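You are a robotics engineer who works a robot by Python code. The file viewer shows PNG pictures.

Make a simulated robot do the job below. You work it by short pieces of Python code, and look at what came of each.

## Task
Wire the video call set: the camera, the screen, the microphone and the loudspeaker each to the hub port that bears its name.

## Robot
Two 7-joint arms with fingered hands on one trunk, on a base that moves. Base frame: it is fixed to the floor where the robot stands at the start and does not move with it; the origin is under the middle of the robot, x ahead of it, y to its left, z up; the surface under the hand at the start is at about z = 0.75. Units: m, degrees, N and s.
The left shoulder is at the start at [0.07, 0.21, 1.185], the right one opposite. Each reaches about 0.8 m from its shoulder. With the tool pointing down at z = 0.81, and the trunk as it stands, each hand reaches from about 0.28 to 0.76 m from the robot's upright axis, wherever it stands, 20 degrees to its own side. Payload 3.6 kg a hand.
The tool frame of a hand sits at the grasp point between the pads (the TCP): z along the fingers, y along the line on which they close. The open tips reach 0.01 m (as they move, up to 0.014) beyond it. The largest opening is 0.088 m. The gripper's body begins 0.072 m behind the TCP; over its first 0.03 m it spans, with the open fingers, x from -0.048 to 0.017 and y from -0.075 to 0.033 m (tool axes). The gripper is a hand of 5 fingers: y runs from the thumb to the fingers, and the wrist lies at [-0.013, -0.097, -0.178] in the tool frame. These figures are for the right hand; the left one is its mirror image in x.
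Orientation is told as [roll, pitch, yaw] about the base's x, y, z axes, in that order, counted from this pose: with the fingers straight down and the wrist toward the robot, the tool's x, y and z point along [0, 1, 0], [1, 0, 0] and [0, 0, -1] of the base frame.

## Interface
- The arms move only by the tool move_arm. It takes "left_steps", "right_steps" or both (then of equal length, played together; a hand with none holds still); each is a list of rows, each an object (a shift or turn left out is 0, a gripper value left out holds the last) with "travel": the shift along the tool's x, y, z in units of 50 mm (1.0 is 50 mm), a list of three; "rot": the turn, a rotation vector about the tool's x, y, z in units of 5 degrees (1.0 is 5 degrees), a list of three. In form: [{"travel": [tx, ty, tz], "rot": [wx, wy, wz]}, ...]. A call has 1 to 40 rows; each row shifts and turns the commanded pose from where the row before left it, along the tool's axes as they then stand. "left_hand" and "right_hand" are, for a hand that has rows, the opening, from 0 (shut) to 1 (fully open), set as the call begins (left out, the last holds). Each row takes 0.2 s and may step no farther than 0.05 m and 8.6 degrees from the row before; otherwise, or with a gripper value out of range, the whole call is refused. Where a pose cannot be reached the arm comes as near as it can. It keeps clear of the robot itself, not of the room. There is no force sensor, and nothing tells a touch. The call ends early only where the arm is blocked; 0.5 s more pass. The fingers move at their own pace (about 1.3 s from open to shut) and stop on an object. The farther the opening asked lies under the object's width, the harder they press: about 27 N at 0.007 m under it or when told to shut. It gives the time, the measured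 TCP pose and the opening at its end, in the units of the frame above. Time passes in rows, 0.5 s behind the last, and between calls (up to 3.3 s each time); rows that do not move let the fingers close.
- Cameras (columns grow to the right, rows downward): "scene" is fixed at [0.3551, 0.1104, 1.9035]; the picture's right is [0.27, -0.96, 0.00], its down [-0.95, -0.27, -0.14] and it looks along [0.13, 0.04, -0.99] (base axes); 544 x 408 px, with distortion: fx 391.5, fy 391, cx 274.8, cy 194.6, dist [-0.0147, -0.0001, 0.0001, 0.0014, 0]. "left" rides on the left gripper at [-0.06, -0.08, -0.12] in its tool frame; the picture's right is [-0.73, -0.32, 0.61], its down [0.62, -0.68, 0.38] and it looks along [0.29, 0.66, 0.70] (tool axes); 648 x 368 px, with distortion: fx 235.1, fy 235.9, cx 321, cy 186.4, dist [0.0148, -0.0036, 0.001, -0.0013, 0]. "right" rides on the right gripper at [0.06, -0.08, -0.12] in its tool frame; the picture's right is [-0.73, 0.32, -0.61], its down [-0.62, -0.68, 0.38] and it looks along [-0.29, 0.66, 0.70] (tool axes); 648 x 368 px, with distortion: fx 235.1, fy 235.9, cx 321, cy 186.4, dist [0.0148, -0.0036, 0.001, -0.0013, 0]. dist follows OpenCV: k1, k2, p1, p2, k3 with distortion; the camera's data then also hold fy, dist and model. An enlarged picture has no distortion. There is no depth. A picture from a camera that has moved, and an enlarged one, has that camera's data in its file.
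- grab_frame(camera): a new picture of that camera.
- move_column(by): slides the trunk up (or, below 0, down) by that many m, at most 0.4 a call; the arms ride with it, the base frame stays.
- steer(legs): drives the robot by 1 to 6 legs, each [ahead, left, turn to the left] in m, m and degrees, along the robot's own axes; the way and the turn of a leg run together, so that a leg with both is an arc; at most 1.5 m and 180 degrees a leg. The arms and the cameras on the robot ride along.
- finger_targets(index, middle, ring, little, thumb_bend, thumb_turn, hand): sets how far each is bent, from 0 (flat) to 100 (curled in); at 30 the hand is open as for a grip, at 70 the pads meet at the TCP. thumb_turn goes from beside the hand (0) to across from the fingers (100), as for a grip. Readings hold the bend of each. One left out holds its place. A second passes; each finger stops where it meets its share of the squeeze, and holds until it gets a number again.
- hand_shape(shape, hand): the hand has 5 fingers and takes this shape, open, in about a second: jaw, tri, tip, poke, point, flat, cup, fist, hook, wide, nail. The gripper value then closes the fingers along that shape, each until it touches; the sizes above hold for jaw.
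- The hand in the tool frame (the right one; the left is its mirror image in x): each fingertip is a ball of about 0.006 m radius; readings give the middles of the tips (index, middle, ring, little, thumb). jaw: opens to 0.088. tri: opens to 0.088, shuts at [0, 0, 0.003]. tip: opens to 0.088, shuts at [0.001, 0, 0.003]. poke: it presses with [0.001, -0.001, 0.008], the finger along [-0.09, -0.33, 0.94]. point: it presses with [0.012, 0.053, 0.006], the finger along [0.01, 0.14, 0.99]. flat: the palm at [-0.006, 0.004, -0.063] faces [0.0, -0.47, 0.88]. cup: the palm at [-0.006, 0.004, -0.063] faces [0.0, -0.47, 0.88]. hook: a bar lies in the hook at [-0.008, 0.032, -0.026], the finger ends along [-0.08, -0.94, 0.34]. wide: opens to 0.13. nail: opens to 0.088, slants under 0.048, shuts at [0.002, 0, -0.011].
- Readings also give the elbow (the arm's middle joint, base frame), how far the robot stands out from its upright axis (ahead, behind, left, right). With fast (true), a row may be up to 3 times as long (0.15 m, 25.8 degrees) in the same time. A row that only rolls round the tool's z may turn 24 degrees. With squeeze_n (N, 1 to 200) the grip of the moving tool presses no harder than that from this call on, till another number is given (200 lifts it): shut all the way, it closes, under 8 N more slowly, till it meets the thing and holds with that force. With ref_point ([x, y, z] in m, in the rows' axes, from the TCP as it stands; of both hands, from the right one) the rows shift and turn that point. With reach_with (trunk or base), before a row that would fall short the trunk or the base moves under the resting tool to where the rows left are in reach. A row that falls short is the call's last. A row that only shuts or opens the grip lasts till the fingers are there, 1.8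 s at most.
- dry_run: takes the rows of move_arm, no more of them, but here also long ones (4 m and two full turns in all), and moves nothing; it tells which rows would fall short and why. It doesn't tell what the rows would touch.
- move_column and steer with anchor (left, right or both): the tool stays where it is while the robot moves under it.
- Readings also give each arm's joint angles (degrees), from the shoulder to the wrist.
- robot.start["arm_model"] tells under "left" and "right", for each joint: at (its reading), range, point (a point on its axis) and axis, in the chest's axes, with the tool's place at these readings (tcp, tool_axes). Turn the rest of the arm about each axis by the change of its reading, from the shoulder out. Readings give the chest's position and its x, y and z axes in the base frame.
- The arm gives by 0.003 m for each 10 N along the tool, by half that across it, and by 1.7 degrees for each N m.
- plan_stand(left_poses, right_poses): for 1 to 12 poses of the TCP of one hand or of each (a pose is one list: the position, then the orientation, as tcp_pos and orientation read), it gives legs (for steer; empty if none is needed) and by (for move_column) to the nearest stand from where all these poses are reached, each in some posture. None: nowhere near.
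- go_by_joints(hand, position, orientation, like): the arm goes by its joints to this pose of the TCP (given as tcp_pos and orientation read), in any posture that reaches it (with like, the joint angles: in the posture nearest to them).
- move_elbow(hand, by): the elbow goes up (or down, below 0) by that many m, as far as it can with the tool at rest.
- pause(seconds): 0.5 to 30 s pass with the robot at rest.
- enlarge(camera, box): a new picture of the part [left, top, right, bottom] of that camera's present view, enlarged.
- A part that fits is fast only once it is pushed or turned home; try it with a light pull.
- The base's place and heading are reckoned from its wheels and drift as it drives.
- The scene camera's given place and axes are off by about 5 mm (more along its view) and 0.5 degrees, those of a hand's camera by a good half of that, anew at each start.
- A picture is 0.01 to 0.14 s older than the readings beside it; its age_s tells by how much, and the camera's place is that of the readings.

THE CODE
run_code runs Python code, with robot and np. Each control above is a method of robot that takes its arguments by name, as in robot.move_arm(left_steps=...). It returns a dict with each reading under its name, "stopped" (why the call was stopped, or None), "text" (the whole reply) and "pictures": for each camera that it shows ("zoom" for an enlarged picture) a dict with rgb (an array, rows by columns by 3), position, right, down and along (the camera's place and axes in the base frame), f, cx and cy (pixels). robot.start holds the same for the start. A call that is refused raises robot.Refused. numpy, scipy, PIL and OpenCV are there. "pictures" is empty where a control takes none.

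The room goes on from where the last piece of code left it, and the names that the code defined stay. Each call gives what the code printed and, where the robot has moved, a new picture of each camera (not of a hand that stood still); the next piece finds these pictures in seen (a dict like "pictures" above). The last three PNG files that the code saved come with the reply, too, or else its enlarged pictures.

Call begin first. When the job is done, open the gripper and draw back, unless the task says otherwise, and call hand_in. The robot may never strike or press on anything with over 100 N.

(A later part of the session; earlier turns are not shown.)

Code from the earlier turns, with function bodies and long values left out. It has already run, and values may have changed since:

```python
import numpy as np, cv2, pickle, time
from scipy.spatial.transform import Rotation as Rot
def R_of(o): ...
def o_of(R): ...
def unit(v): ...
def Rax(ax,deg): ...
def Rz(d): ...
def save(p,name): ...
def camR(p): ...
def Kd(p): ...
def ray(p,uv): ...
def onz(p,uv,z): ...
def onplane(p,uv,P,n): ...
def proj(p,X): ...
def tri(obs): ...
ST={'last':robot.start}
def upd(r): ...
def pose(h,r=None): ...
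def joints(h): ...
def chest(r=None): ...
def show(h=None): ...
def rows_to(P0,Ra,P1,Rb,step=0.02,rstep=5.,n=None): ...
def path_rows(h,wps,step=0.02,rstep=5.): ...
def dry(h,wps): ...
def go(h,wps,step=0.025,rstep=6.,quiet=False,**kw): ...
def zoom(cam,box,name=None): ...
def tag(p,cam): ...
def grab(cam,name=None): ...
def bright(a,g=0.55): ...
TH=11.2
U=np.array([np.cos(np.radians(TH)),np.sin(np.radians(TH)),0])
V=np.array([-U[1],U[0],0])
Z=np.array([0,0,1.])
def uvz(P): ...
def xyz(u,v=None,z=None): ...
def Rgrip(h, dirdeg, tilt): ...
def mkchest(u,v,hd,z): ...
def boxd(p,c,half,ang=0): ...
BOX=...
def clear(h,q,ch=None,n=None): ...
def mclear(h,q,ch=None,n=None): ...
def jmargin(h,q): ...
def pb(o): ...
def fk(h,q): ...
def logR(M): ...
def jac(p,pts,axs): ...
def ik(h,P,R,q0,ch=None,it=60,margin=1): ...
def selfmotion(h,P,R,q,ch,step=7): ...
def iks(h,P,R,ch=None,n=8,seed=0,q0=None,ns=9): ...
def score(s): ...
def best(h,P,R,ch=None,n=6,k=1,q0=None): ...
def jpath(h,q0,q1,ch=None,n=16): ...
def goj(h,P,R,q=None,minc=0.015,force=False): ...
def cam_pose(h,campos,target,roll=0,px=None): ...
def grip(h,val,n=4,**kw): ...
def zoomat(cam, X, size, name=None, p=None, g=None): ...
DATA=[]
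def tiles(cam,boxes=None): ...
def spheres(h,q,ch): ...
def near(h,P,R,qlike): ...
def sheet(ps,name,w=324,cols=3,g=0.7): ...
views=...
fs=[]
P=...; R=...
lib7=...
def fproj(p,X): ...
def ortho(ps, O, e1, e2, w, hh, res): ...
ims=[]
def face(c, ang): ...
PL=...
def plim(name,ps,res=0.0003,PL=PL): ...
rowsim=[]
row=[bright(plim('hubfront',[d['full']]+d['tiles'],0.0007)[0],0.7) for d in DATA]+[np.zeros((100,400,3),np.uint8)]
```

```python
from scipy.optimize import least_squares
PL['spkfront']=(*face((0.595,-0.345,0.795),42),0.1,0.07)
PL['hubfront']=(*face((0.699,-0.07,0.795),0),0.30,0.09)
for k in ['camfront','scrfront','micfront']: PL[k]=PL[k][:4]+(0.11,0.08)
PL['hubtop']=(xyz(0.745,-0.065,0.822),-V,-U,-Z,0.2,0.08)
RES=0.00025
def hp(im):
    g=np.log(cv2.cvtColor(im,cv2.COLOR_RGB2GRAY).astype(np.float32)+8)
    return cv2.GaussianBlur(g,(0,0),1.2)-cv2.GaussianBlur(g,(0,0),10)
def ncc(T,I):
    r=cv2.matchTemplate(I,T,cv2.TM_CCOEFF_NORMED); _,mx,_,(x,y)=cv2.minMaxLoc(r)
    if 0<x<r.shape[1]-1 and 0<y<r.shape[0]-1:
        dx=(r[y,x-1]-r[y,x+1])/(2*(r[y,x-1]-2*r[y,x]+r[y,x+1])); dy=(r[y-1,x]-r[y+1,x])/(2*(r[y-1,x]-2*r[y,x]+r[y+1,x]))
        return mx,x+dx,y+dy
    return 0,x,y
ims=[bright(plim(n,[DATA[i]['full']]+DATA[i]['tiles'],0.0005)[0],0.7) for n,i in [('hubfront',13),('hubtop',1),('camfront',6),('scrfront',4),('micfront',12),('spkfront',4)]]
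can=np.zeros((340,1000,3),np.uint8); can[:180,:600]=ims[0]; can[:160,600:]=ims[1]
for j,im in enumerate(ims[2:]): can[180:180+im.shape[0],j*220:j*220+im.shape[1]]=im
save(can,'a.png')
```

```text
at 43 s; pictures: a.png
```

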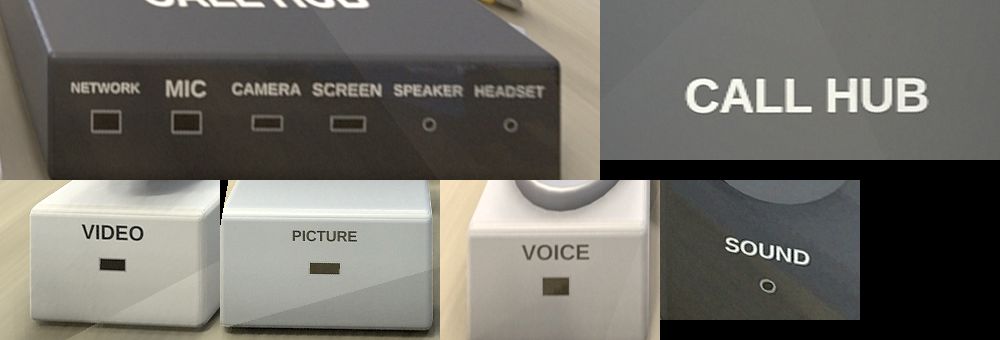

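```python
PL['spkfront']=(*face((0.593,-0.345,0.790),31),0.1,0.08)
# landmark: plane, ref view, centre px (0.5 mm/px in the plane picture), half size px
LM={'hNET':('hubfront',13,(105,108),(38,30)),'hMIC':('hubfront',13,(186,108),(30,32)),'hCAM':('hubfront',13,(266,108),(38,30)),'hSCR':('hubfront',13,(348,108),(38,30)),'hSPK':('hubfront',13,(429,108),(38,30)),'hHEA':('hubfront',13,(509,108),(38,30)),
 'tCA':('hubtop',1,(117,96),(38,26)),'tLL':('hubtop',1,(185,96),(38,26)),'tHU':('hubtop',1,(255,96),(38,26)),'tUB':('hubtop',1,(300,96),(38,26)),
 'cam':('camfront',6,(112,70),(38,28)),'scr':('scrfront',4,(104,74),(38,28)),'mic':('micfront',12,(115,92),(38,30)),'spk':('spkfront',4,(100,85),(48,36))}
def getobs(DATA,LM,fix=lambda p:p,srch=60):
    OBS=[]; cache={}
    def im_(n,i):
        if (n,i) not in cache:
            im,m,O=plim(n,[fix(p) for p in [DATA[i]['full']]+DATA[i]['tiles']],RES); cache[n,i]=(hp(im),m,O)
        return cache[n,i]
    for k,(n,ref,c,hs) in LM.items():
        I,m,O=im_(n,ref); cx,cy=c[0]*2,c[1]*2; hx,hy=hs[0]*2,hs[1]*2
        T=I[cy-hy:cy+hy+1,cx-hx:cx+hx+1]; s=''
        for i in range(len(DATA)):
            J,m,O=im_(n,i); x0=max(0,cx-hx-srch); y0=max(0,cy-hy-srch)
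            sc,x,y=ncc(T,J[y0:cy+hy+srch,x0:cx+hx+srch]); x+=x0+hx; y+=y0+hy
            if sc>0.62 and m[int(y)-hy:int(y)+hy,int(x)-hx:int(x)+hx].all():
                X=O+PL[n][1]*x*RES+PL[n][2]*y*RES; p=fix(DATA[i]['full'])
                dc=camR(p)@unit(X-p['position']); OBS.append((k,i,dc,X)); s+=' %d:%.2f'%(i,sc)
        print(k,s)
    return OBS
OBS=getobs(DATA,LM)
save(bright(plim('spkfront',[DATA[4]['full']]+DATA[4]['tiles'],0.0005)[0],0.7),'a.png')
```

```text
hNET  0:0.96 1:0.88 3:0.81 5:0.78 6:0.76 7:0.82 8:0.70 9:0.94 11:0.98 12:0.94 13:1.00
hMIC  0:0.96 1:0.90 6:0.80 7:0.84 9:0.95 11:0.98 12:0.95 13:1.00
hCAM  0:0.95 1:0.86 6:0.66 7:0.79 9:0.92 10:0.91 11:0.98 13:1.00
hSCR  0:0.93 1:0.85 7:0.76 9:0.90 11:0.97 13:1.00
hSPK  0:0.92 1:0.84 7:0.77 11:0.97 13:1.00
hHEA  1:0.80 11:0.96 13:1.00
tCA  1:1.00 2:0.95 3:0.99 6:0.98 7:0.98 9:0.95 10:0.92 11:0.97 13:0.93
tLL  1:1.00 2:0.95 3:0.99 7:0.98 9:0.95 10:0.81 11:0.96 13:0.93
tHU  1:1.00 2:0.96 3:0.97 7:0.98 9:0.96 11:0.97 13:0.94
tUB  1:1.00 2:0.97 3:0.86 7:0.99 11:0.96 13:0.93
cam  0:0.63 3:0.96 5:0.98 6:1.00 7:0.80 11:0.68 12:0.77 13:0.72
scr  3:0.94 4:1.00 5:0.98 8:0.98 10:0.73
mic  12:1.00
spk  4:1.00 5:0.87
at 43 s; pictures: a.png
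```

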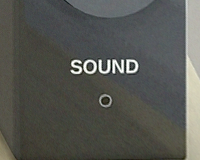

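```python
def corr(p,m):
    # m: rotation vec (rad, camera axes), shift (m, camera axes)
    CR=camR(p); return np.asarray(p['position'])+CR.T@m[3:], Rot.from_rotvec(m[:3]).as_matrix()@CR
def BA(DATA,OBS,sv=(0.0012,0.0004),verbose=True):
    keys=sorted({o[0] for o in OBS if sum(1 for b in OBS if b[0]==o[0])>1}); OB=[o for o in OBS if o[0] in keys]
    cams=['left','right','scene']; nv=len(DATA)
    X0=np.array([np.mean([o[3] for o in OB if o[0]==k],0) for k in keys])
    CRs=[camR(d['full']) for d in DATA]; Ps=[np.asarray(d['full']['position']) for d in DATA]
    ki=np.array([keys.index(o[0]) for o in OB]); vi=np.array([o[1] for o in OB]); D=np.array([o[2] for o in OB])
    ci=np.array([cams.index(d['cam']) for d in DATA]); CRs=np.array(CRs); Ps=np.array(Ps)
    def unpack(x): return x[:18].reshape(3,6),x[18:18+6*nv].reshape(nv,6),x[18+6*nv:].reshape(-1,3)
    def res(x,raw=False):
        M,E,X=unpack(x); m=M[ci]+E
        Pc=Ps+np.einsum('nji,nj->ni',CRs,m[:,3:]); Rc=Rot.from_rotvec(m[:,:3]).as_matrix()@CRs
        v=np.einsum('nij,nj->ni',Rc[vi],X[ki]-Pc[vi]); dist=np.linalg.norm(v,axis=1); e=v/dist[:,None]-D
        if raw: return e*dist[:,None]
        r=[(e/0.0005).ravel(),(M/np.array([[.005]*3+[.003]*3]*2+[[.009]*3+[.005]*3])).ravel(),(E/np.array([sv[0]]*3+[sv[1]]*3)).ravel()]
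        for grp in (['tCA','tLL','tHU','tUB'],):
            zz=np.array([X[keys.index(k),2] for k in grp if k in keys]); r.append((zz-zz.mean())/0.0002)
        return np.concatenate(r)
    x0=np.r_[np.zeros(18+6*nv),X0.ravel()]
    s=least_squares(res,x0,loss='soft_l1',f_scale=2.0,x_scale=0.001)
    M,E,X=unpack(s.x); e=res(s.x,True)
    if verbose:
        print('rms mm',np.sqrt((e**2).sum(1).mean())*1000,'max',np.linalg.norm(e,axis=1).max()*1000,'cost',s.cost)
        cov=np.linalg.inv(s.jac.T@s.jac); sd=np.sqrt(np.diag(cov))
        for j,c in enumerate(cams): print(c,np.degrees(M[j,:3]).round(2),(M[j,3:]*1000).round(1),'sd',np.degrees(sd[6*j:6*j+3]).round(2),(sd[6*j+3:6*j+6]*1000).round(1))
        print('view err deg',np.degrees(np.linalg.norm(E[:,:3],axis=1)).round(2),'mm',(np.linalg.norm(E[:,3:],axis=1)*1000).round(1))
        for k,xx in zip(keys,X): print(k,uvz(xx))
    return dict(zip(cams,M)),E,dict(zip(keys,X))
MOUNT,EV,LX=BA(DATA,OBS)
MOUNT,EV,LX=BA(DATA,OBS,sv=(0.002,0.0008))
```

```text
rms mm 0.06532255464589565 max 0.19429973301377523 cost 20.31557652042785
left [0.27 0.37 0.14] [ 1.  -2.5  5.5] sd [0.15 0.12 0.1 ] [0.9 1.1 1. ]
right [ 0.02  0.15 -0.25] [-1.1  2.7  2.8] sd [0.13 0.13 0.1 ] [1.1 1.1 1.2]
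scene [-0.31 -0.25  0.04] [ 1.  -1.3 -0.9] sd [0.24 0.24 0.36] [4.6 4.6 4.5]
view err deg [0.02 0.03 0.01 0.12 0.07 0.06 0.05 0.05 0.08 0.06 0.09 0.04 0.1  0.07] mm [0.1 0.1 0.  0.8 0.4 0.4 0.3 0.2 0.2 0.3 0.4 0.4 0.4 0.4]
cam [0.654  0.1393 0.7917]
hCAM [ 0.6986 -0.0486  0.7911]
hHEA [ 0.6983 -0.1655  0.7922]
hMIC [ 0.6986 -0.0098  0.7909]
hNET [0.6987 0.0295 0.7907]
hSCR [ 0.6985 -0.0881  0.7915]
hSPK [ 0.6984 -0.1271  0.7918]
scr [ 0.5519 -0.1703  0.7911]
spk [ 0.5834 -0.3437  0.7905]
tCA [ 0.7386 -0.0232  0.8157]
tHU [ 0.7381 -0.0928  0.8156]
tLL [ 0.7384 -0.0576  0.8157]
tUB [ 0.7379 -0.1155  0.8157]
rms mm 0.047204037119349965 max 0.140589827029926 cost 10.844748577558345
left [0.21 0.29 0.16] [ 0.3 -2.2  4.7] sd [0.18 0.15 0.13] [1.2 1.4 1.4]
right [ 0.1   0.13 -0.22] [-0.7  2.   1.6] sd [0.16 0.16 0.13] [1.5 1.5 1.6]
scene [-0.29 -0.24  0.03] [ 0.9 -1.2 -1.1] sd [0.26 0.25 0.36] [4.6 4.6 4.5]
view err deg [0.02 0.05 0.02 0.1  0.08 0.05 0.05 0.07 0.09 0.05 0.09 0.04 0.14 0.06] mm [0.1 0.2 0.  1.  0.5 0.5 0.4 0.3 0.3 0.5 0.7 0.6 0.7 0.5]
cam [0.6537 0.1394 0.7924]
hCAM [ 0.6981 -0.0486  0.792 ]
hHEA [ 0.6977 -0.1655  0.7932]
hMIC [ 0.6982 -0.0098  0.7917]
hNET [0.6982 0.0295 0.7914]
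hSCR [ 0.698  -0.0881  0.7924]
hSPK [ 0.6979 -0.1271  0.7927]
scr [ 0.5514 -0.1701  0.792 ]
spk [ 0.5826 -0.3435  0.7916]
tCA [ 0.7381 -0.0233  0.8165]
tHU [ 0.7376 -0.0928  0.8165]
tLL [ 0.7379 -0.0576  0.8165]
tUB [ 0.7374 -0.1155  0.8165]
at 43 s; pictures: none, as the robot has not moved
```

```python
MOUNT,EV,LX=BA(DATA,OBS,sv=(0.0015,0.0006),verbose=False)
lib8 = r'''
def applym(p,m):
    p=dict(p); pos,CR=corr(p,m); p['position']=pos; p['right'],p['down'],p['along']=CR; return p
def tag(p,cam):
    p=dict(p); p['raw']={k:p[k] for k in ['position','right','down','along']}
    p=applym(p,MOUNT[cam]); p['cam']=cam
    if cam!='scene': p['tcp']=pose(cam)
    p['base']=ST['last']['robot x, y, heading']; p['t']=ST['last']['time_s']
    return p
def grid(im,O2,res,step=0.01,flip=(1,1),lab=1,col=(0,255,255)):
    # ticks along the borders; O2 = coordinates (m) of the top left pixel; flip = sign of the coordinate along columns, rows
    im=np.ascontiguousarray(im); H,W=im.shape[:2]
    for ax,(N,o,f) in enumerate(zip((W,H),O2,flip)):
        a,b=sorted([o,o+f*N*res])
        for k in range(int(np.ceil(a/step)),int(np.floor(b/step))+1):
            x=int(round((k*step-o)/(f*res)))
            if ax==0:
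                cv2.line(im,(x,0),(x,6),col,1); cv2.line(im,(x,H-6),(x,H),col,1)
                if k%lab==0: cv2.putText(im,'%d'%round(k*step*1000),(x-10,17),0,0.33,col,1)
            else:
                cv2.line(im,(0,x),(6,x),col,1); cv2.line(im,(W-6,x),(W,x),col,1)
                if k%lab==0: cv2.putText(im,'%d'%round(k*step*1000),(8,x+4),0,0.33,col,1)
    return im
def top(ps,u,v,z,w,hh,res,g=0.7,step=0.01,lab=1):
    im,m=ortho(ps,xyz(u+hh/2,v+w/2,z),-V,-U,w,hh,res)
    return grid(bright(im,g),(v+w/2,u+hh/2),res,step,(-1,-1),lab)
'''
open('lib8.py','w').write(lib8); exec(lib8)
VW=[[applym(applym(p,MOUNT[d['cam']]),EV[i]) for p in [d['full']]+d['tiles']] for i,d in enumerate(DATA)]
a=[top(VW[i],0.562,-0.01,0.762,0.08,0.08,0.0002) for i in (0,7,11)]
b=[top(VW[i],0.562,-0.01,0.762,0.08,0.08,0.0002) for i in (2,9,13)]
save(np.vstack([np.hstack(a),np.hstack(b)]),'a.png')
```

```text
at 43 s; pictures: a.png
```

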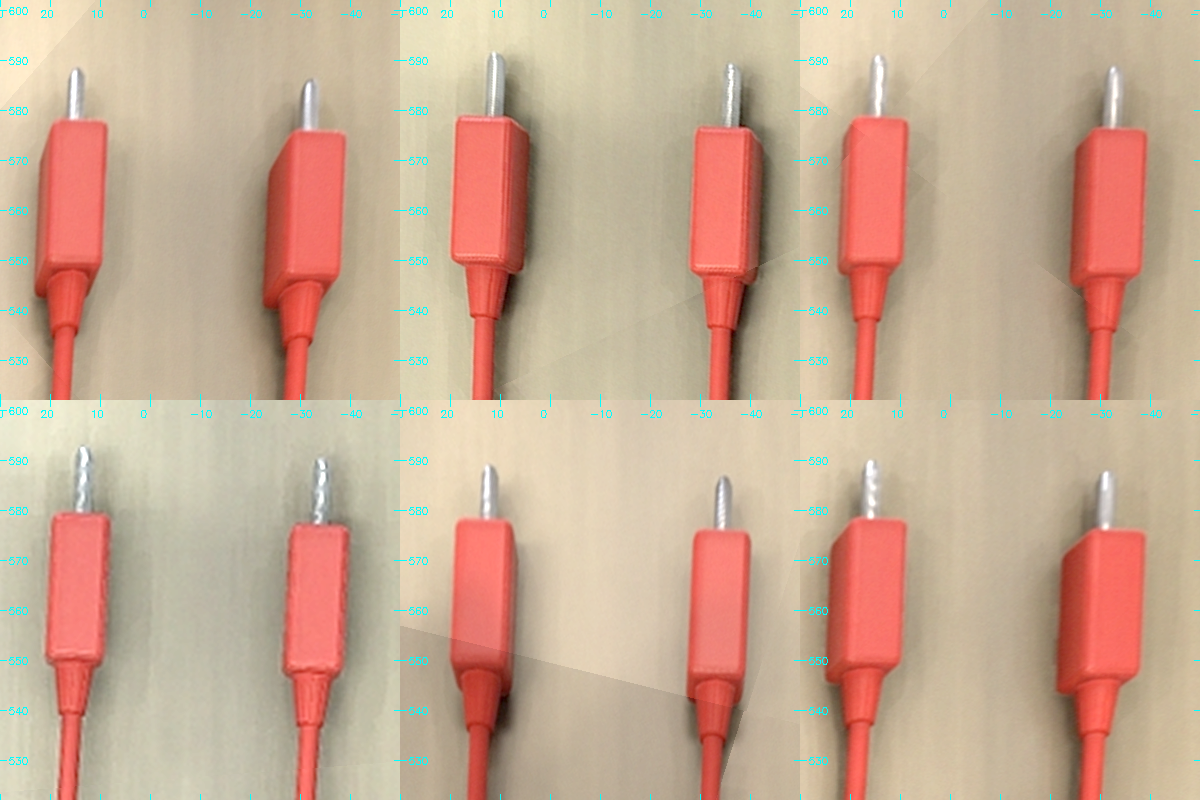

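```python
Sg=grab('scene')
zb=zoomat('scene',xyz(0.42,0.25,0.76),0.2); zl=zoomat('scene',xyz(0.735,0.52,0.76),0.2); zy=zoomat('scene',xyz(0.80,-0.26,0.76),0.2)
a=[top(VW[12],0.425,0.25,0.762,0.09,0.09,0.000225),top([Sg,zl],0.735,0.52,0.762,0.09,0.09,0.000225),top([Sg,zy],0.80,-0.26,0.765,0.09,0.09,0.000225)]
b=[top([Sg,zb],0.425,0.25,0.762,0.09,0.09,0.000225),top(VW[1],0.80,-0.26,0.765,0.09,0.09,0.000225),top(VW[3],0.80,-0.26,0.765,0.09,0.09,0.000225)]
save(np.vstack([np.hstack(a),np.hstack(b)]),'a.png')
zs=zoomat('scene',xyz(0.62,-0.2,0.8),0.45)
save(np.hstack([top([Sg,zs],0.62,-0.22,z,0.4,0.26,0.001,step=0.02,lab=2) for z in (0.751,0.816,0.93)]),'b.png')
```

```text
at 43 s; pictures: a.png, b.png
```

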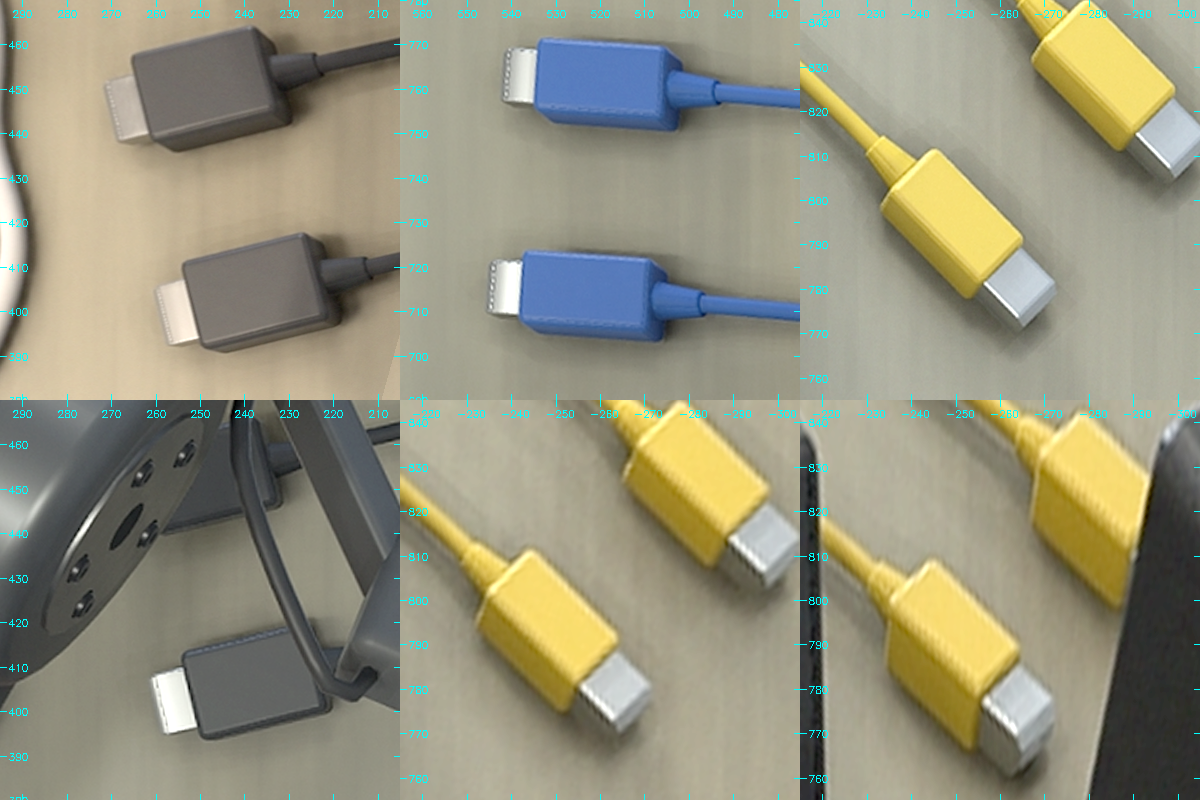

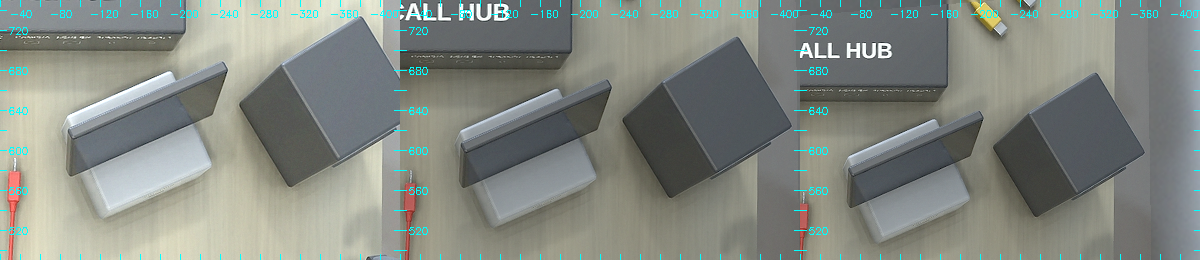

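```python
BOX.update({'hub':((0.763,-0.068,0.784),(0.065,0.125,0.034),0),'screen':((0.605,-0.135,0.875),(0.012,0.076,0.06),23),'screenbase':((0.598,-0.148,0.783),(0.052,0.057,0.033),23),
 'speaker':((0.622,-0.318,0.84),(0.05,0.045,0.09),31),'table':((0.9,0.2,0.721),(0.575,0.595,0.03),0)})
def look(h,campos,target,rolls=range(-90,91,30),pxs=None,qlike=None,verbose=False,n=2):
    out=[]; q0=joints(h) if qlike is None else np.asarray(qlike,float)
    pxs=pxs or ([(430,150),(520,150)] if h=='left' else [(212,150),(122,150)])
    for px in pxs:
      for ro in rolls:
        P,R=cam_pose(h,campos,target,ro,px)
        for s in iks(h,P,R,None,n,q0=q0,ns=None):
            out.append((min(s[0]/15,s[1][0]/0.04,1.2)-np.linalg.norm(s[2]-q0)/400,ro,px,P,R,s))
    out.sort(key=lambda a:-a[0])
    if not out: print('no view'); return None
    a=out[0]; print('view roll',a[1],a[2],'tcp',uvz(a[3]).round(3),'m%.0f'%a[5][0],a[5][1],a[5][2].round(0))
    return a[3],a[4],a[5][2]
PLh=xyz(0.47,0.08,0.98); RLh=Rgrip('left',180,-35)
r=goj('left',PLh,RLh)
v=look('right',xyz(0.45,-0.2,1.02),PLh+[0,0,0.03])
```

```text
plan q [  7.  50. -26. 128.  45. -53. -45.] path clear (0.068, 'fanhead')
left at uvz [0.4713 0.0797 0.9799] err mm [-1.3  0.1  0.1] q [7.0, 50.6, -26.7, 128.8, 44.8, -53.1, -43.8] clear (0.09, 'fanmotor')
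view roll 60 (122, 150) tcp [ 0.472 -0.089  0.911] m20 (0.061, 'screen') [ 27.  18. -35.  68.  98. -61.   6.]
at 45 s; pictures: scene, left
```

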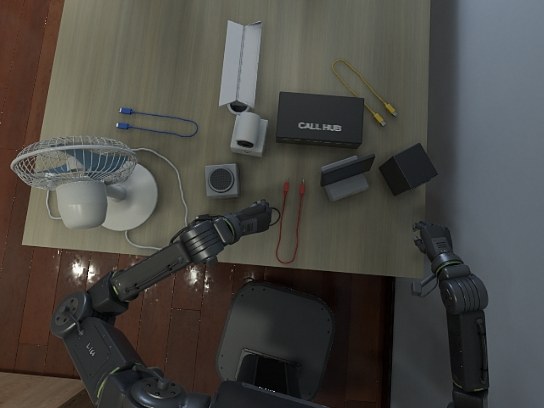

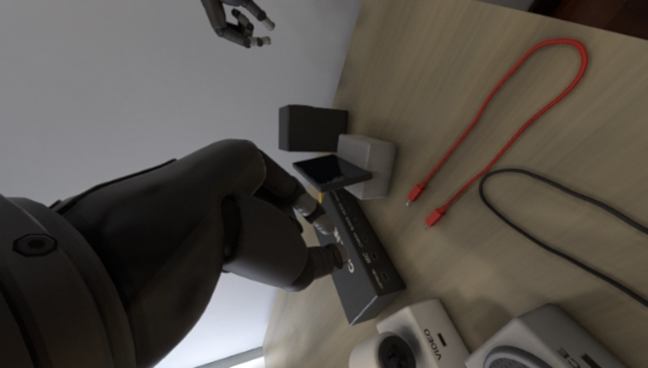

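```python
r=goj('right',*v)
P,R=pose('left')
g=grab('right'); z=zoomat('right',P+[0,0,0.04],0.3,p=g); z2=zoomat('right',P+[0,0,0.01],0.14,p=g)
def side(ps,C,e1,w,hh,res,g=0.6,step=0.01,lab=2,e2=-Z):
    im,m=ortho(ps,C-e1*w/2-e2*hh/2,e1,e2,w,hh,res)
    return grid(bright(im,g),(-w/2,hh/2),res,step,(1,-1),lab)
a=side([g,z,z2],P,U,0.24,0.24,0.0004)
zs=zoomat('scene',P,0.3); b=top([zs],*uvz(P),0.24,0.24,0.0004,g=0.6,lab=2)
save(np.hstack([a,b]),'a.png'); print(ST['last']['left_fingertips'],ST['last']['left_bend'],uvz(P))
```

```text
plan q [ 27.  18. -35.  68.  98. -61.   6.] path clear (0.06, 'wall')
right at uvz [ 0.4716 -0.0886  0.9113] err mm [ 0.1 -0.8 -0.3] q [25.2, 17.5, -33.0, 69.0, 96.4, -61.9, 6.4] clear (0.065, 'screen')
[[-0.0017, 0.0102, 0.0041], [0.0071, -0.0028, -0.0401], [0.0208, -0.0056, -0.0457], [0.0305, -0.0072, -0.0515], [0.0002, -0.0116, 0.0015]] [65.0, 93.0, 95.0, 96.0, 65.0, 100.0] [0.4701 0.0808 0.9812]
at 46 s; pictures: scene, right, a.png
```

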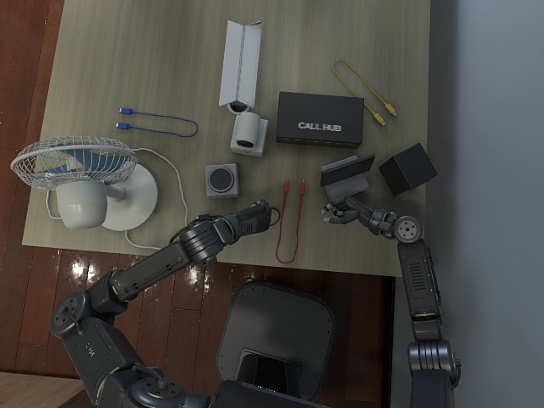

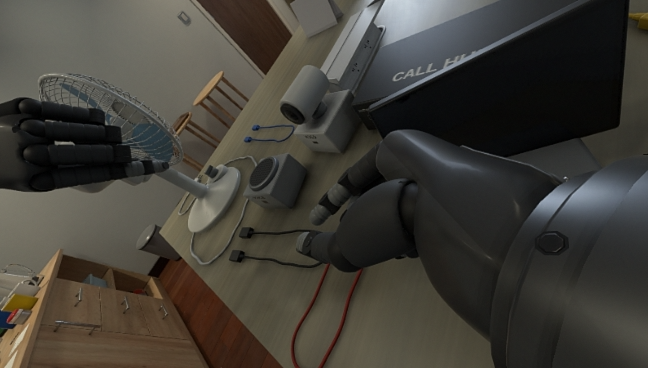

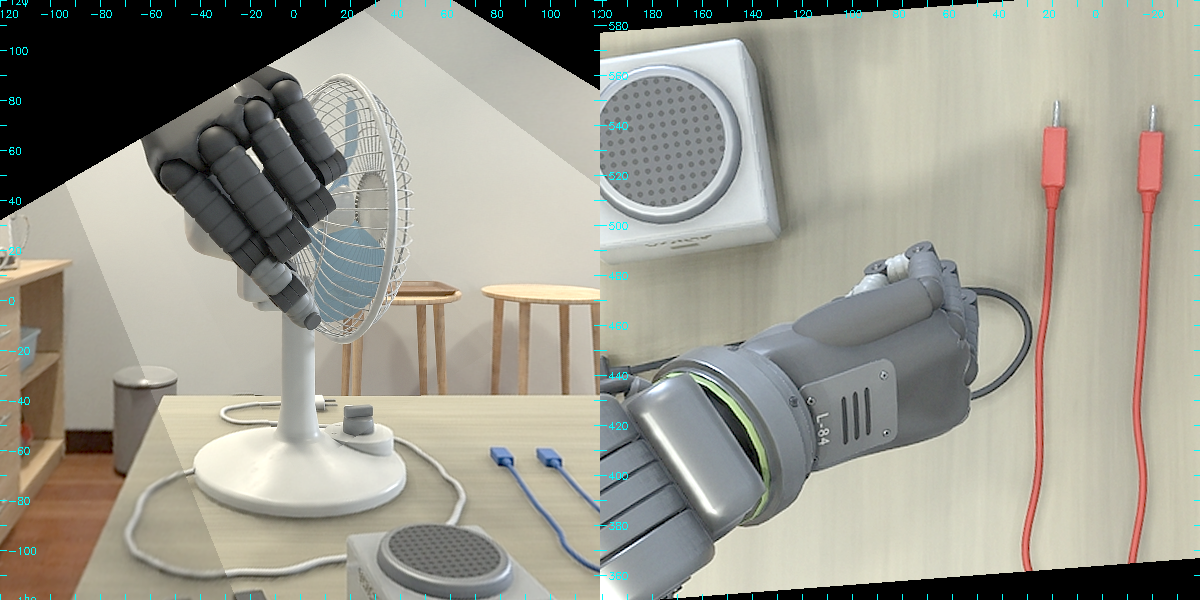

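```python
lib9 = r'''
def clear(h,q,ch=None,n=None):
    S=spheres(h,q,ch or chest())[:n]; P=uvz(S[:,:3]); r=S[:,3]
    out={'wall':float((P[:,1]+0.525-r).min())}
    for k,(c,hf,a) in BOX.items():
        if k=='fanhead':
            d=np.c_[np.hypot(P[:,1]-c[1],P[:,2]-c[2])-hf[1],np.abs(P[:,0]-c[0])-hf[0]]
            out[k]=float((np.linalg.norm(np.maximum(d,0),axis=1)+np.minimum(d.max(1),0)-r).min())
        else: out[k]=float((boxd(P,c,hf,a)-r).min())
    return out
def RC(h,d,tilt=30): return Rgrip(h,d+180,-tilt)
def RA(h,d,tilt=20): return Rgrip(h,d,tilt)
def qpose(h,q,ch=None):
    c,C=ch or chest(); p,R,pts,_=fk(h,np.asarray(q,float)); return C@p+c,C@R
'''
open('lib9.py','w').write(lib9); exec(lib9)
BOX['fanbase']=((0.49,0.49,0.77),(0.1,0.1,0.03),0); BOX['fanpole']=((0.47,0.49,0.9),(0.025,0.025,0.15),0)
BOX['plate']=((0.9,0.17,0.80),(0.14,0.06,0.05),0)
z=zoomat('right',xyz(0.5,0.49,1.0),0.7,'a.png',g=0.7)
bk=dict(BOX); BOX.pop('screen'); BOX.pop('screenbase')
T=[('hubMIC','left',(0.676,-0.01,0.785),RC('left',0)),('hubSPK','left',(0.676,-0.127,0.785),RC('left',0)),('scrR','right',(0.50,-0.18,0.785),RC('right',23)),('spkA','right',(0.565,-0.355,0.785),RA('right',31)),
('camL','left',(0.632,0.14,0.785),RC('left',-3)),('camR','right',(0.632,0.14,0.785),RC('right',-3)),('micL','left',(0.495,0.19,0.785),RC('left',8)),('micR','right',(0.495,0.19,0.785),RC('right',8)),('red','left',(0.555,-0.03,0.76),RC('left',0)),('black','left',(0.45,0.24,0.76),RC('left',100)),('blue','left',(0.757,0.513,0.76),RC('left',88,40)),('yelA','left',(0.80,-0.245,0.76),RA('left',-137)),('yelR','right',(0.80,-0.245,0.76),RC('right',-137,0)),('panel','right',(0.607,-0.135,0.91),R_of([0,0,34]))]
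for ch in [mkchest(0.14,0.03,0,1.25),mkchest(0.2,0.0,0,1.25)]:
  print('chest',uvz(ch[0]))
  for name,h,p,R in T:
    print(name,h,end=''); pb(best(h,xyz(*p),R,ch,n=5))
BOX.update(bk)
```

```text
chest [0.14 0.03 1.25]
hubMIC left   m38 (0.015, 'camera') [ 39.  15. -68.  72.  49. -33. -53.] elb [0.41 0.29 1.02]
hubSPK left   m19 (0.078, 'camera') [ 52.  -4. -91.  51.  49. -23. -32.] elb [0.45 0.19 1.07]
scrR right   m34 (0.036, 'speaker') [ -2.  55. -33. 103. -88.  47.  62.] elb [ 0.23 -0.42  1.06]
spkA right   m25 (0.05, 'speaker') [-10.   2.  22. 105.  -5. -56.  48.] elb [ 0.18 -0.2   0.94]
camL left   m17 (0.057, 'camera') [  7.  11. -12.  89.  49. -64. -99.] elb [0.27 0.29 0.95]
camR right   m33 (0.061, 'camera') [ 47.  10. -89.  74.  27. -31. -12.] elb [ 0.43 -0.2   1.04]
micL left   m28 (0.065, 'fanhead') [-21.  31. -15. 116.  45. -45. -77.] elb [0.14 0.39 0.99]
micR right   m32 (0.106, 'mic') [ 36.   9. -90.  91.  14. -41. -12.] elb [ 0.39 -0.2   1.  ]
red left   m34 (0.079, 'mic') [  9.  11. -49.  91.  24. -44. -56.] elb [0.28 0.28 0.95]
black left   m17 (0.114, 'table') [-28.  -3. -15. 113. -52. -64.  24.] elb [0.09 0.22 0.97]
blue left   m28 (-0.032, 'fanhead') [ 42.   6.  49.  30. -53. -16. -27.] elb [0.43 0.29 1.04]
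yelA left   none
yelR right   none
panel right   m16 (0.059, 'wall') [ 29.  50. -48. 119.  35. -65.  33.] elb [ 0.33 -0.4   1.07]
chest [ 0.2  -0.    1.25]
hubMIC left   m41 (0.015, 'camera') [ 24.  22. -57.  89.  39. -40. -53.] elb [0.4  0.3  0.99]
hubSPK left   m22 (0.077, 'camera') [  70.    1. -125.   75.   11.  -22.   40.] elb [0.55 0.19 1.13]
scrR right   m27 (0.036, 'speaker') [ -21.   44.  -16.  114. -104.   54.   66.] elb [ 0.21 -0.42  1.03]
spkA right   m26 (0.05, 'speaker') [-24.   3.  17. 116.  -7. -55.  57.] elb [ 0.17 -0.24  0.96]
camL left   m18 (0.057, 'camera') [  -5.   18.  -10.  102. -127.   63.   82.] elb [0.27 0.3  0.96]
camR right   m31 (0.061, 'camera') [ 44.   8. -92.  82.  14. -39.   1.] elb [ 0.48 -0.22  1.03]
micL left   m22 (0.065, 'fanhead') [-35.  34.  -8. 122.  51. -39. -84.] elb [0.14 0.38 1.03]
micR right   m28 (0.106, 'mic') [ 27.   5. -88.  93.   4. -48. -12.] elb [ 0.41 -0.21  0.98]
red left   m37 (0.079, 'mic') [ -2.  17. -46. 103.  19. -44. -56.] elb [0.28 0.28 0.95]
black left   m23 (0.114, 'table') [-40.  -0. -12. 120. -52. -58.  27.] elb [0.09 0.2  1.  ]
blue left   m20 (-0.003, 'fanhead') [ 37.  -3.  66.  54. -16. -22. -80.] elb [0.46 0.22 1.01]
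yelA left   none
yelR right   m12 (0.031, 'speaker') [  74.   17. -135.   56.   56.  -50.  121.] elb [ 0.55 -0.28  1.15]
panel right   m11 (0.039, 'wall') [  97.   47. -136.  130.   19.  -50.   95.] elb [ 0.49 -0.42  1.26]
at 46 s; pictures: a.png
```

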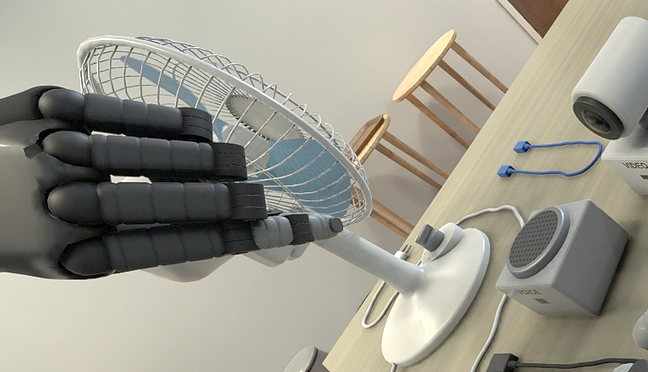

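```python
QP={'right':np.array([-18,10,-10,128,5,-40,10.]),'left':np.array([-18,10,-18,128,5,-40,10.])}
for h in QP:
    P,R=qpose(h,QP[h]); print(h,uvz(P),o_of(R).round(0),jpath(h,joints(h),QP[h]))
    for t in (0,0.5,1):
        ch=mkchest(0.14*t,0.05*t,-11.2*(1-t),1.29); print('   ',mclear(h,QP[h],ch),uvz(qpose(h,QP[h],ch)[0]))
```

```text
right [ 0.4125 -0.2143  0.9597] [  9. -31.   6.] (0.065, 'screen')
    (0.158, 'speaker') [ 0.4113 -0.2161  0.9586]
    (0.081, 'screen') [ 0.5005 -0.1499  0.9586]
    (0.013, 'screen') [ 0.5855 -0.082   0.9586]
left [ 0.4289 -0.0134  0.9555] [-12. -30. -12.] (0.089, 'fanmotor')
    (0.134, 'screen') [ 0.4283 -0.0152  0.9545]
    (0.126, 'screen') [0.4977 0.0517 0.9545]
    (0.09, 'camera') [0.5631 0.1183 0.9545]
at 46 s; pictures: none, as the robot has not moved
```

```python
QP={'right':np.array([-18,10,-8,128,5,-40,10.]),'left':np.array([-18,10,-8,128,5,-40,10.])}
def park(h): 
    P,R=qpose(h,QP[h]); return goj(h,P,R,QP[h])
park('right'); park('left')
r=upd(robot.move_column(by=0.08))
tgt=xyz(0.14,0.05,0); b=r['robot x, y, heading']
print(mclear('left',joints('left'),mkchest(0.14,0.05,0,1.37)),mclear('right',joints('right'),mkchest(0.14,0.05,0,1.37)))
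r=upd(robot.steer(legs=[[float(tgt[0]-b[0]),float(tgt[1]-b[1]),0],[0,0,11.2]])); show(); print(uvz(chest()[0]))
```

```text
plan q [-18.  10.  -8. 128.   5. -40.  10.] path clear (0.065, 'screen')
right at uvz [ 0.4137 -0.2311  0.9612] err mm [-0.1  0.3 -0. ] q [-18.6, 9.7, -7.7, 128.8, 5.2, -40.3, 9.4] clear (0.153, 'speaker')
plan q [-18.  10.  -8. 128.   5. -40.  10.] path clear (0.088, 'fanmotor')
left at uvz [0.4709 0.0593 0.9616] err mm [ 0.3 -0.5 -0.2] q [-18.3, 10.6, -8.1, 128.7, 4.8, -40.0, 10.7] clear (0.148, 'screen')
(0.062, 'fanhead') (0.096, 'screen')
left [0.5463, 0.3126, 1.042] [-8.2, -31.0, 6.8] w 0.0091 q [-18.3, 10.2, -7.8, 128.7, 5.2, -40.3, 9.9] elb [0.085, 0.3297, 1.0705]
right [0.6039, 0.0213, 1.0415] [8.2, -31.1, 15.7] w 0.0083 q [-18.4, 10.1, -7.9, 128.8, 4.9, -40.3, 10.1] elb [0.186, -0.1774, 1.074]
t 54.5 base [0.1324, 0.0768, 11.4] chest [0.135, 0.0782, 1.3703]
[0.1476 0.0505 1.3703]
at 54 s; pictures: scene, right, left
```

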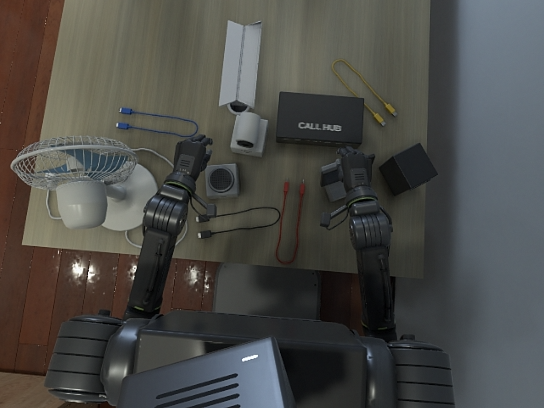

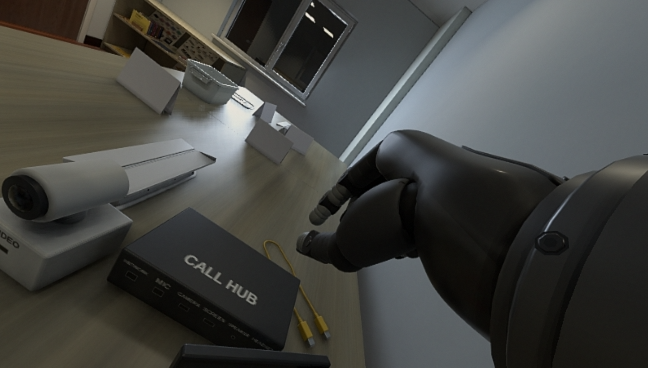

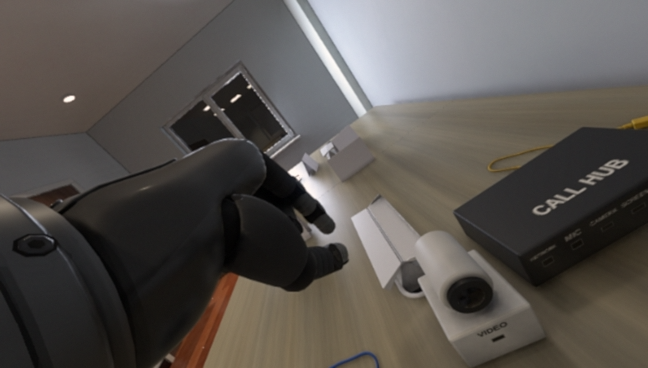

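```python
FACE={'hub':(np.array([0.6983,-0.068]),0.0,13,0.26),'cam':(np.array([0.6538,0.1393]),-2.0,6,0.08),'scr':(np.array([0.5516,-0.1702]),23.,4,0.08),'mic':(np.array([0.516,0.192]),8.,12,0.08),'spk':(np.array([0.583,-0.3436]),31.,4,0.08)}
def faceim(ps,c,ang,w,hh=0.05,zc=0.79,res=0.0002):
    C,e1,e2,n=face((c[0],c[1],zc),ang); return ortho(ps,C-e1*w/2-e2*hh/2,e1,e2,w,hh,res)
ims=[]
for k,vs in [('cam',(6,5,12)),('scr',(4,8,10)),('mic',(12,0,13)),('spk',(4,5,8))]:
    c,a,_,w=FACE[k]
    ims.append(np.vstack([grid(bright(faceim(VW[i],c,a,0.06)[0],0.7),(-0.03,0.815),0.0002,0.005,(1,-1),2) for i in vs]))
save(np.hstack(ims),'a.png')
save(np.vstack([grid(bright(faceim(VW[i],FACE['hub'][0]+[0,0.0],0,0.24,0.04)[0],0.7),(-0.068+0.12,0.81),0.0002,0.005,(-1,-1),2) for i in (13,0,1)]),'b.png')
```

```text
at 54 s; pictures: a.png, b.png
```

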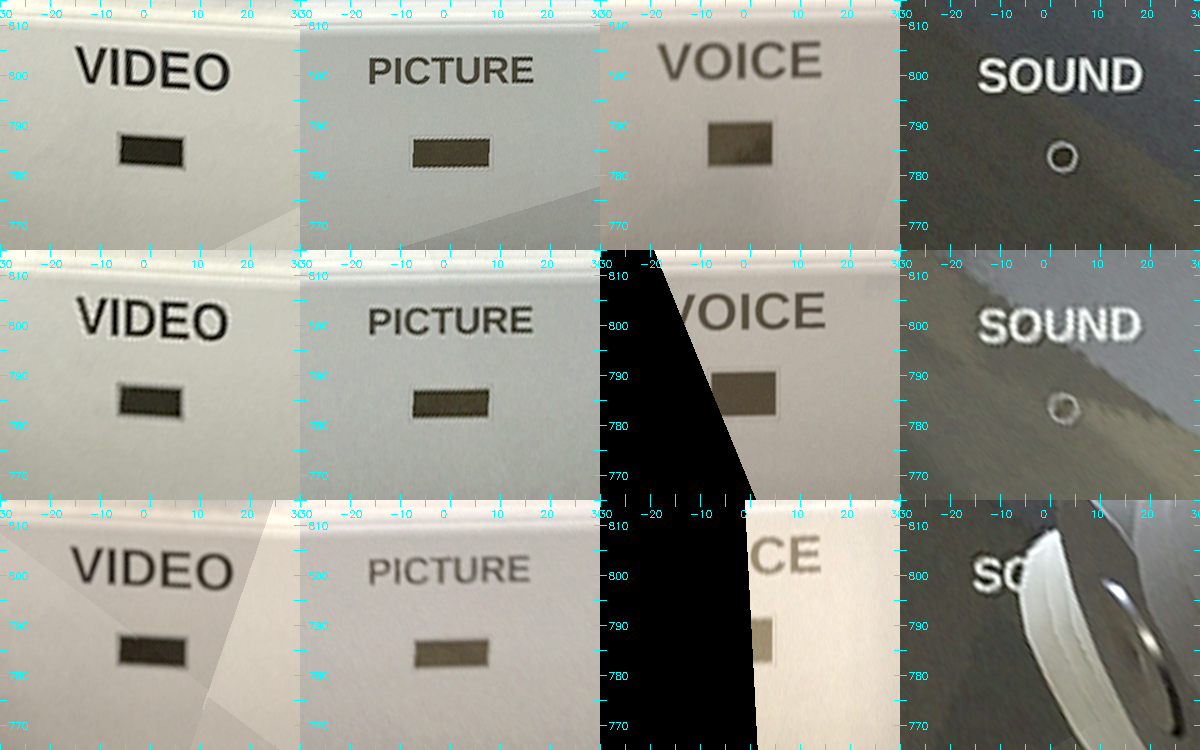

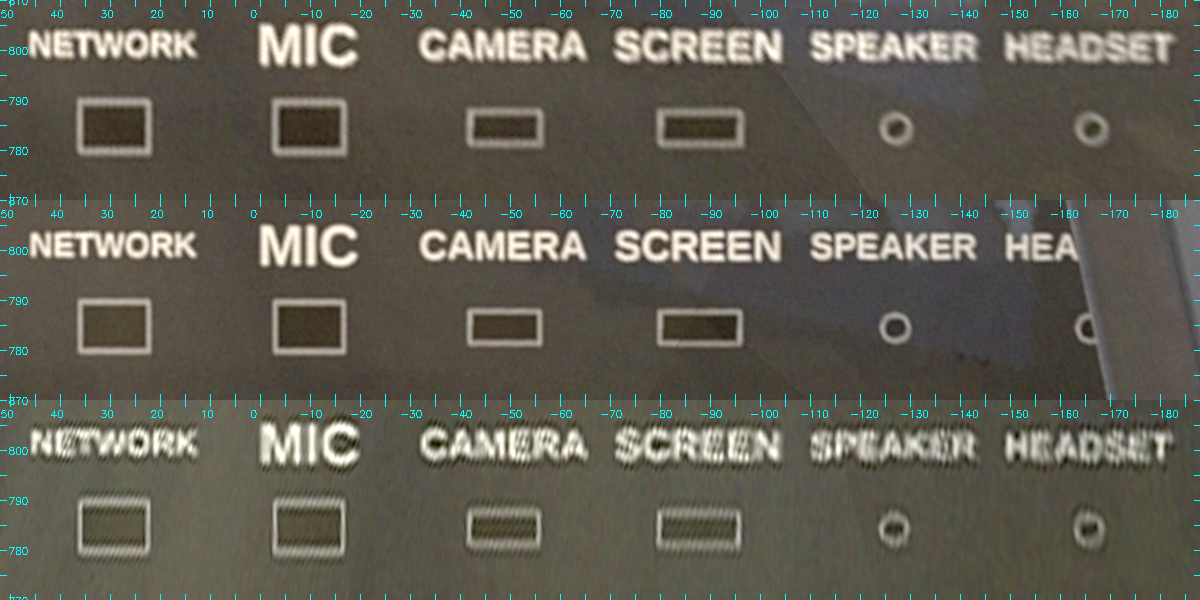

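```python
lib10 = r'''
from scipy.optimize import minimize
def topang(ps,u,v,z,size,a0,rng=8):
    best_=[]
    for a in np.arange(a0-rng,a0+rng+0.01,0.2):
        n=Rz(a)@U; e1=np.cross(n,Z); C=xyz(u,v,z)
        im,m=ortho(ps,C-e1*size[0]/2+n*size[1]/2,e1,-n,size[0],size[1],0.0004)
        g=cv2.GaussianBlur(np.log(cv2.cvtColor(im,cv2.COLOR_RGB2GRAY).astype(np.float32)+10),(0,0),0.8)
        best_.append(((np.diff(g.mean(1))**2).sum(),a))
    return max(best_)[1]
'''
open('lib10.py','w').write(lib10); exec(lib10)
sv=VW[2]
print('hub',topang(sv,0.70,-0.068,0.8165,(0.22,0.03),0),topang(sv,0.828,-0.068,0.8165,(0.22,0.03),0))
print('cam',topang(sv,0.650,0.139,0.811,(0.075,0.035),-3),topang(VW[12],0.654,0.139,0.811,(0.075,0.02),-3),topang(VW[6],0.654,0.139,0.811,(0.075,0.02),-3))
zm=zoomat('scene',xyz(0.55,0.2,0.8),0.2)
print('mic',topang([zm],0.512,0.192,0.811,(0.075,0.025),8),topang(VW[12],0.516,0.192,0.811,(0.075,0.012),8))
print('scr',topang([zs if False else zoomat('scene',xyz(0.56,-0.17,0.8),0.3)],0.55,-0.17,0.811,(0.09,0.02),23),topang(VW[4],0.5516,-0.17,0.811,(0.09,0.02),23))
zk=zoomat('scene',xyz(0.62,-0.32,0.9),0.2)
print('spk',topang([zk],0.66,-0.29,0.93,(0.07,0.03),31))
a=[top([zm],0.555,0.2,0.811,0.16,0.16,0.0004,lab=2),top(sv,0.69,0.135,0.811,0.16,0.16,0.0004,lab=2),top([zk],0.62,-0.32,0.93,0.16,0.16,0.0004,lab=2)]
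save(np.hstack(a),'a.png')
```

```text
hub -0.19999999999999307 -0.19999999999999307
cam -5.8000000000000185 -5.600000000000019 -5.8000000000000185
mic 8.8 8.8
scr 23.999999999999968 23.79999999999997
spk 31.39999999999997
at 54 s; pictures: a.png
```

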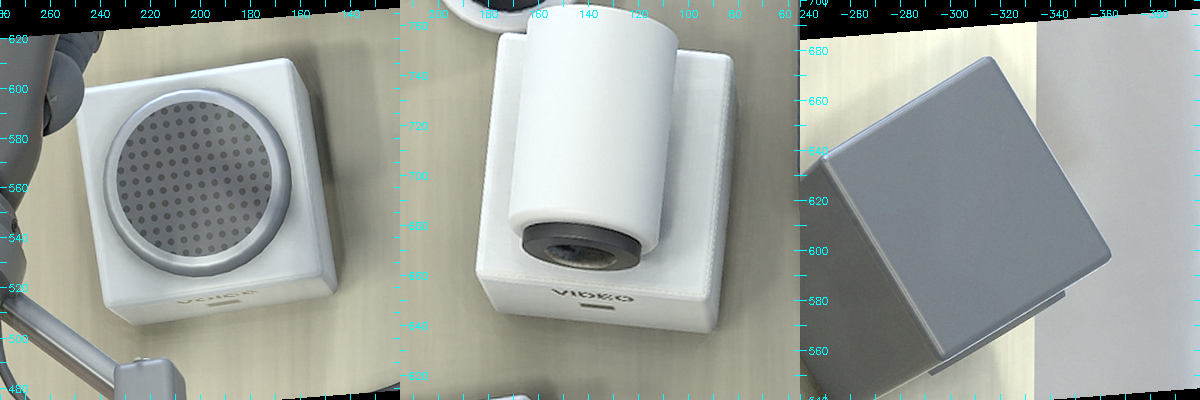

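```python
lib11 = r'''
ZP=0.7845; ZT=0.751
def objT(k,st=None):
    u,v,a=st if st is not None else OBJ[k]; return xyz(u,v,0),Rz(a+TH)
def port(k,name=None):
    O,R=objT(k); return O+R@np.array([0,HUBP[name] if name else 0,ZP])
def patch(ps,k,lm,mar,st=None,res=0.00025):
    O,R=objT(k,st); c,e1,e2,hw,hh=lm[:5]; C=O+R@c; e1=R@e1; e2=R@e2
    nx=int(round((hw+mar)/res)); ny=int(round((hh+mar)/res)); Oo=C-e1*nx*res-e2*ny*res
    im,m=ortho(ps,Oo,e1,e2,(2*nx+1)*res,(2*ny+1)*res,res); return im,m,Oo,e1,e2
def mktempl(ps,k,c,kind,hw,hh):
    e1,e2=(np.array([0,-1.,0]),np.array([0,0,-1.])) if kind=='front' else (np.array([0,-1.,0]),np.array([-1.,0,0]))
    lm=[np.array(c,float),e1,e2,hw,hh]; im,m,*_=patch(ps,k,lm,0.005); n=20
    return lm+[hp(im)[n:-n,n:-n].copy()]
def observe(k,views,mar=0.012,thr=0.6,st=None,names=None):
    ob=[]
    for vi,ps in enumerate(views):
        for nm,lm in TPL[k].items():
            if names and nm not in names: continue
            im,m,Oo,e1,e2=patch(ps,k,lm,mar,st); T=lm[5]
            if m.mean()<0.5: continue
            sc,x,y=ncc(T,hp(im))
            if sc>thr and m[int(y):int(y)+T.shape[0],int(x):int(x)+T.shape[1]].all():
                X=Oo+e1*(x+T.shape[1]//2)*0.00025+e2*(y+T.shape[0]//2)*0.00025
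                o=np.asarray((ps[0] if isinstance(ps,list) else ps)['position']); ob.append((nm,vi,o,unit(X-o),lm[0],sc))
    return ob
def locate(k,views,mar=0.012,thr=0.6,sa=None,verbose=True,st=None,fz=False):
    st=np.array(OBJ[k] if st is None else st,float); st0=st.copy(); dz=0
    for it in range(3):
        ob=observe(k,views,mar if it==0 else 0.005,thr,st)
        if not ob: print(k,'not seen'); return None
        def res(x):
            O,R=objT(k,x[:3]); r=[np.cross(O+R@c+Z*x[3]-o,d)/0.0003 for _,_,o,d,c,_ in ob]
            return np.r_[np.concatenate(r),(x[2]-st0[2])/(sa or 3),x[3]/(0.003 if fz else 1e-5)]
        s=least_squares(res,np.r_[st,0],loss='soft_l1',x_scale=[.001,.001,1,.001]); st=s.x[:3]; dz=s.x[3]
    e=np.linalg.norm(res(s.x)[:-2].reshape(-1,3),axis=1)*0.3
    if verbose: print(k,st.round(4),'moved mm',((st-OBJ[k])[:2]*1000).round(1),'deg %.2f'%(st[2]-OBJ[k][2]),'dz %.1f'%(dz*1000),' '.join('%s/%d:%.2f,%.1f'%(o[0],o[1],o[5],x) for o,x in zip(ob,e)))
    return st
def snap(cam,X,*sizes):
    g=grab(cam); return [g]+[zoomat(cam,X,s,p=g) for s in sizes]
'''
open('lib11.py','w').write(lib11); exec(lib11)
OBJ={'hub':np.array([0.6983,-0.068,-0.1]),'cam':np.array([0.6535,0.139,-5.7]),'scr':np.array([0.5517,-0.1704,23.9]),'mic':np.array([0.517,0.194,8.8]),'spk':np.array([0.5842,-0.3456,31.4])}
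OBJ0={k:v.copy() for k,v in OBJ.items()}
HUBP={'NET':0.0972,'MIC':0.0582,'CAM':0.0192,'SCR':-0.0199,'SPK':-0.059,'HEA':-0.098}
TPL={'hub':{}}
for n,y in HUBP.items(): TPL['hub'][n]=mktempl(VW[0 if n!='HEA' else 13],'hub',[0,y,0.793],'front',0.018,0.015)
for n,y in [('t1',0.045),('t2',0.010),('t3',-0.025),('t4',-0.048)]: TPL['hub'][n]=mktempl(VW[7],'hub',[0.040,y,0.816],'top',0.019,0.013)
for k,i in [('cam',6),('scr',4),('mic',12),('spk',4)]:
    TPL[k]={'all':mktempl(VW[i],k,[0,0,0.793],'front',0.018,0.015),'txt':mktempl(VW[i],k,[0,0,0.801],'front',0.018,0.006)}
row=[]
for k in TPL:
    for n,lm in TPL[k].items():
        if n in('all','CAM','SPK','t1'):
            T=lm[5]; im=np.clip(128+T/np.abs(T).max()*127,0,255).astype(np.uint8); im=cv2.cvtColor(cv2.copyMakeBorder(im,0,121-im.shape[0],0,0,0),cv2.COLOR_GRAY2RGB)
            cv2.drawMarker(im,(T.shape[1]//2,int(T.shape[0]//2+(0.793-ZP)/0.00025)),(255,0,0),0,8); row.append(im)
save(np.hstack(row),'a.png')
vr=snap('right',xyz(0.72,-0.05,0.8),0.3); vl=snap('left',xyz(0.72,-0.03,0.8),0.3); vs_=snap('scene',xyz(0.72,-0.05,0.8),0.3)
for vv in ([vr],[vl],[vr,vl],[vs_],[VW[11]]): locate('hub',vv,mar=0.015)
vc=snap('left',port('cam'),0.12); locate('cam',[vc],sa=0.01)
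```

```text
hub [ 0.6976 -0.0695 -0.1486] moved mm [-0.7 -1.5] deg -0.05 dz -0.0 NET/0:0.89,0.5 MIC/0:0.91,0.3 CAM/0:0.88,0.2 SCR/0:0.87,0.2 SPK/0:0.88,0.4 t1/0:0.99,0.3 t2/0:0.99,0.2 t3/0:0.99,0.3 t4/0:0.99,0.4
hub [ 0.6991 -0.0692 -0.1963] moved mm [ 0.8 -1.2] deg -0.10 dz 0.0 NET/0:0.97,0.1 MIC/0:0.98,0.0 CAM/0:0.97,0.0 t1/0:0.94,0.1 t2/0:0.94,0.0 t3/0:0.94,0.0 t4/0:0.95,0.1
hub [ 0.6984 -0.0693 -0.2948] moved mm [ 0.1 -1.3] deg -0.19 dz -0.0 NET/0:0.88,0.9 MIC/0:0.90,0.8 CAM/0:0.89,0.7 SCR/0:0.88,0.5 SPK/0:0.88,0.4 t1/0:0.99,1.0 t2/0:0.99,0.8 t3/0:0.99,0.8 t4/0:0.99,0.7 NET/1:0.97,0.4 MIC/1:0.98,0.5 CAM/1:0.96,0.5 t1/1:0.94,0.4 t2/1:0.93,0.5 t3/1:0.94,0.6 t4/1:0.95,0.7
hub [ 0.6981 -0.0678 -0.2111] moved mm [-0.2  0.2] deg -0.11 dz -0.0 NET/0:0.69,0.1 MIC/0:0.75,0.1 CAM/0:0.71,0.1 SCR/0:0.60,0.1 SPK/0:0.61,0.1 t1/0:0.98,0.2 t2/0:0.99,0.1 t3/0:0.99,0.1 t4/0:0.98,0.1
hub [ 0.6983 -0.068  -0.1196] moved mm [-0. -0.] deg -0.02 dz 0.0 NET/0:0.97,0.1 MIC/0:0.98,0.0 CAM/0:0.97,0.0 SCR/0:0.97,0.0 SPK/0:0.96,0.1 HEA/0:0.96,0.1 t1/0:0.96,0.1 t2/0:0.95,0.0 t3/0:0.96,0.0 t4/0:0.95,0.0
cam [ 0.6545  0.1384 -5.7   ] moved mm [ 1.  -0.6] deg 0.00 dz 0.0 all/0:0.98,0.0 txt/0:0.99,0.0
at 54 s; pictures: a.png
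```

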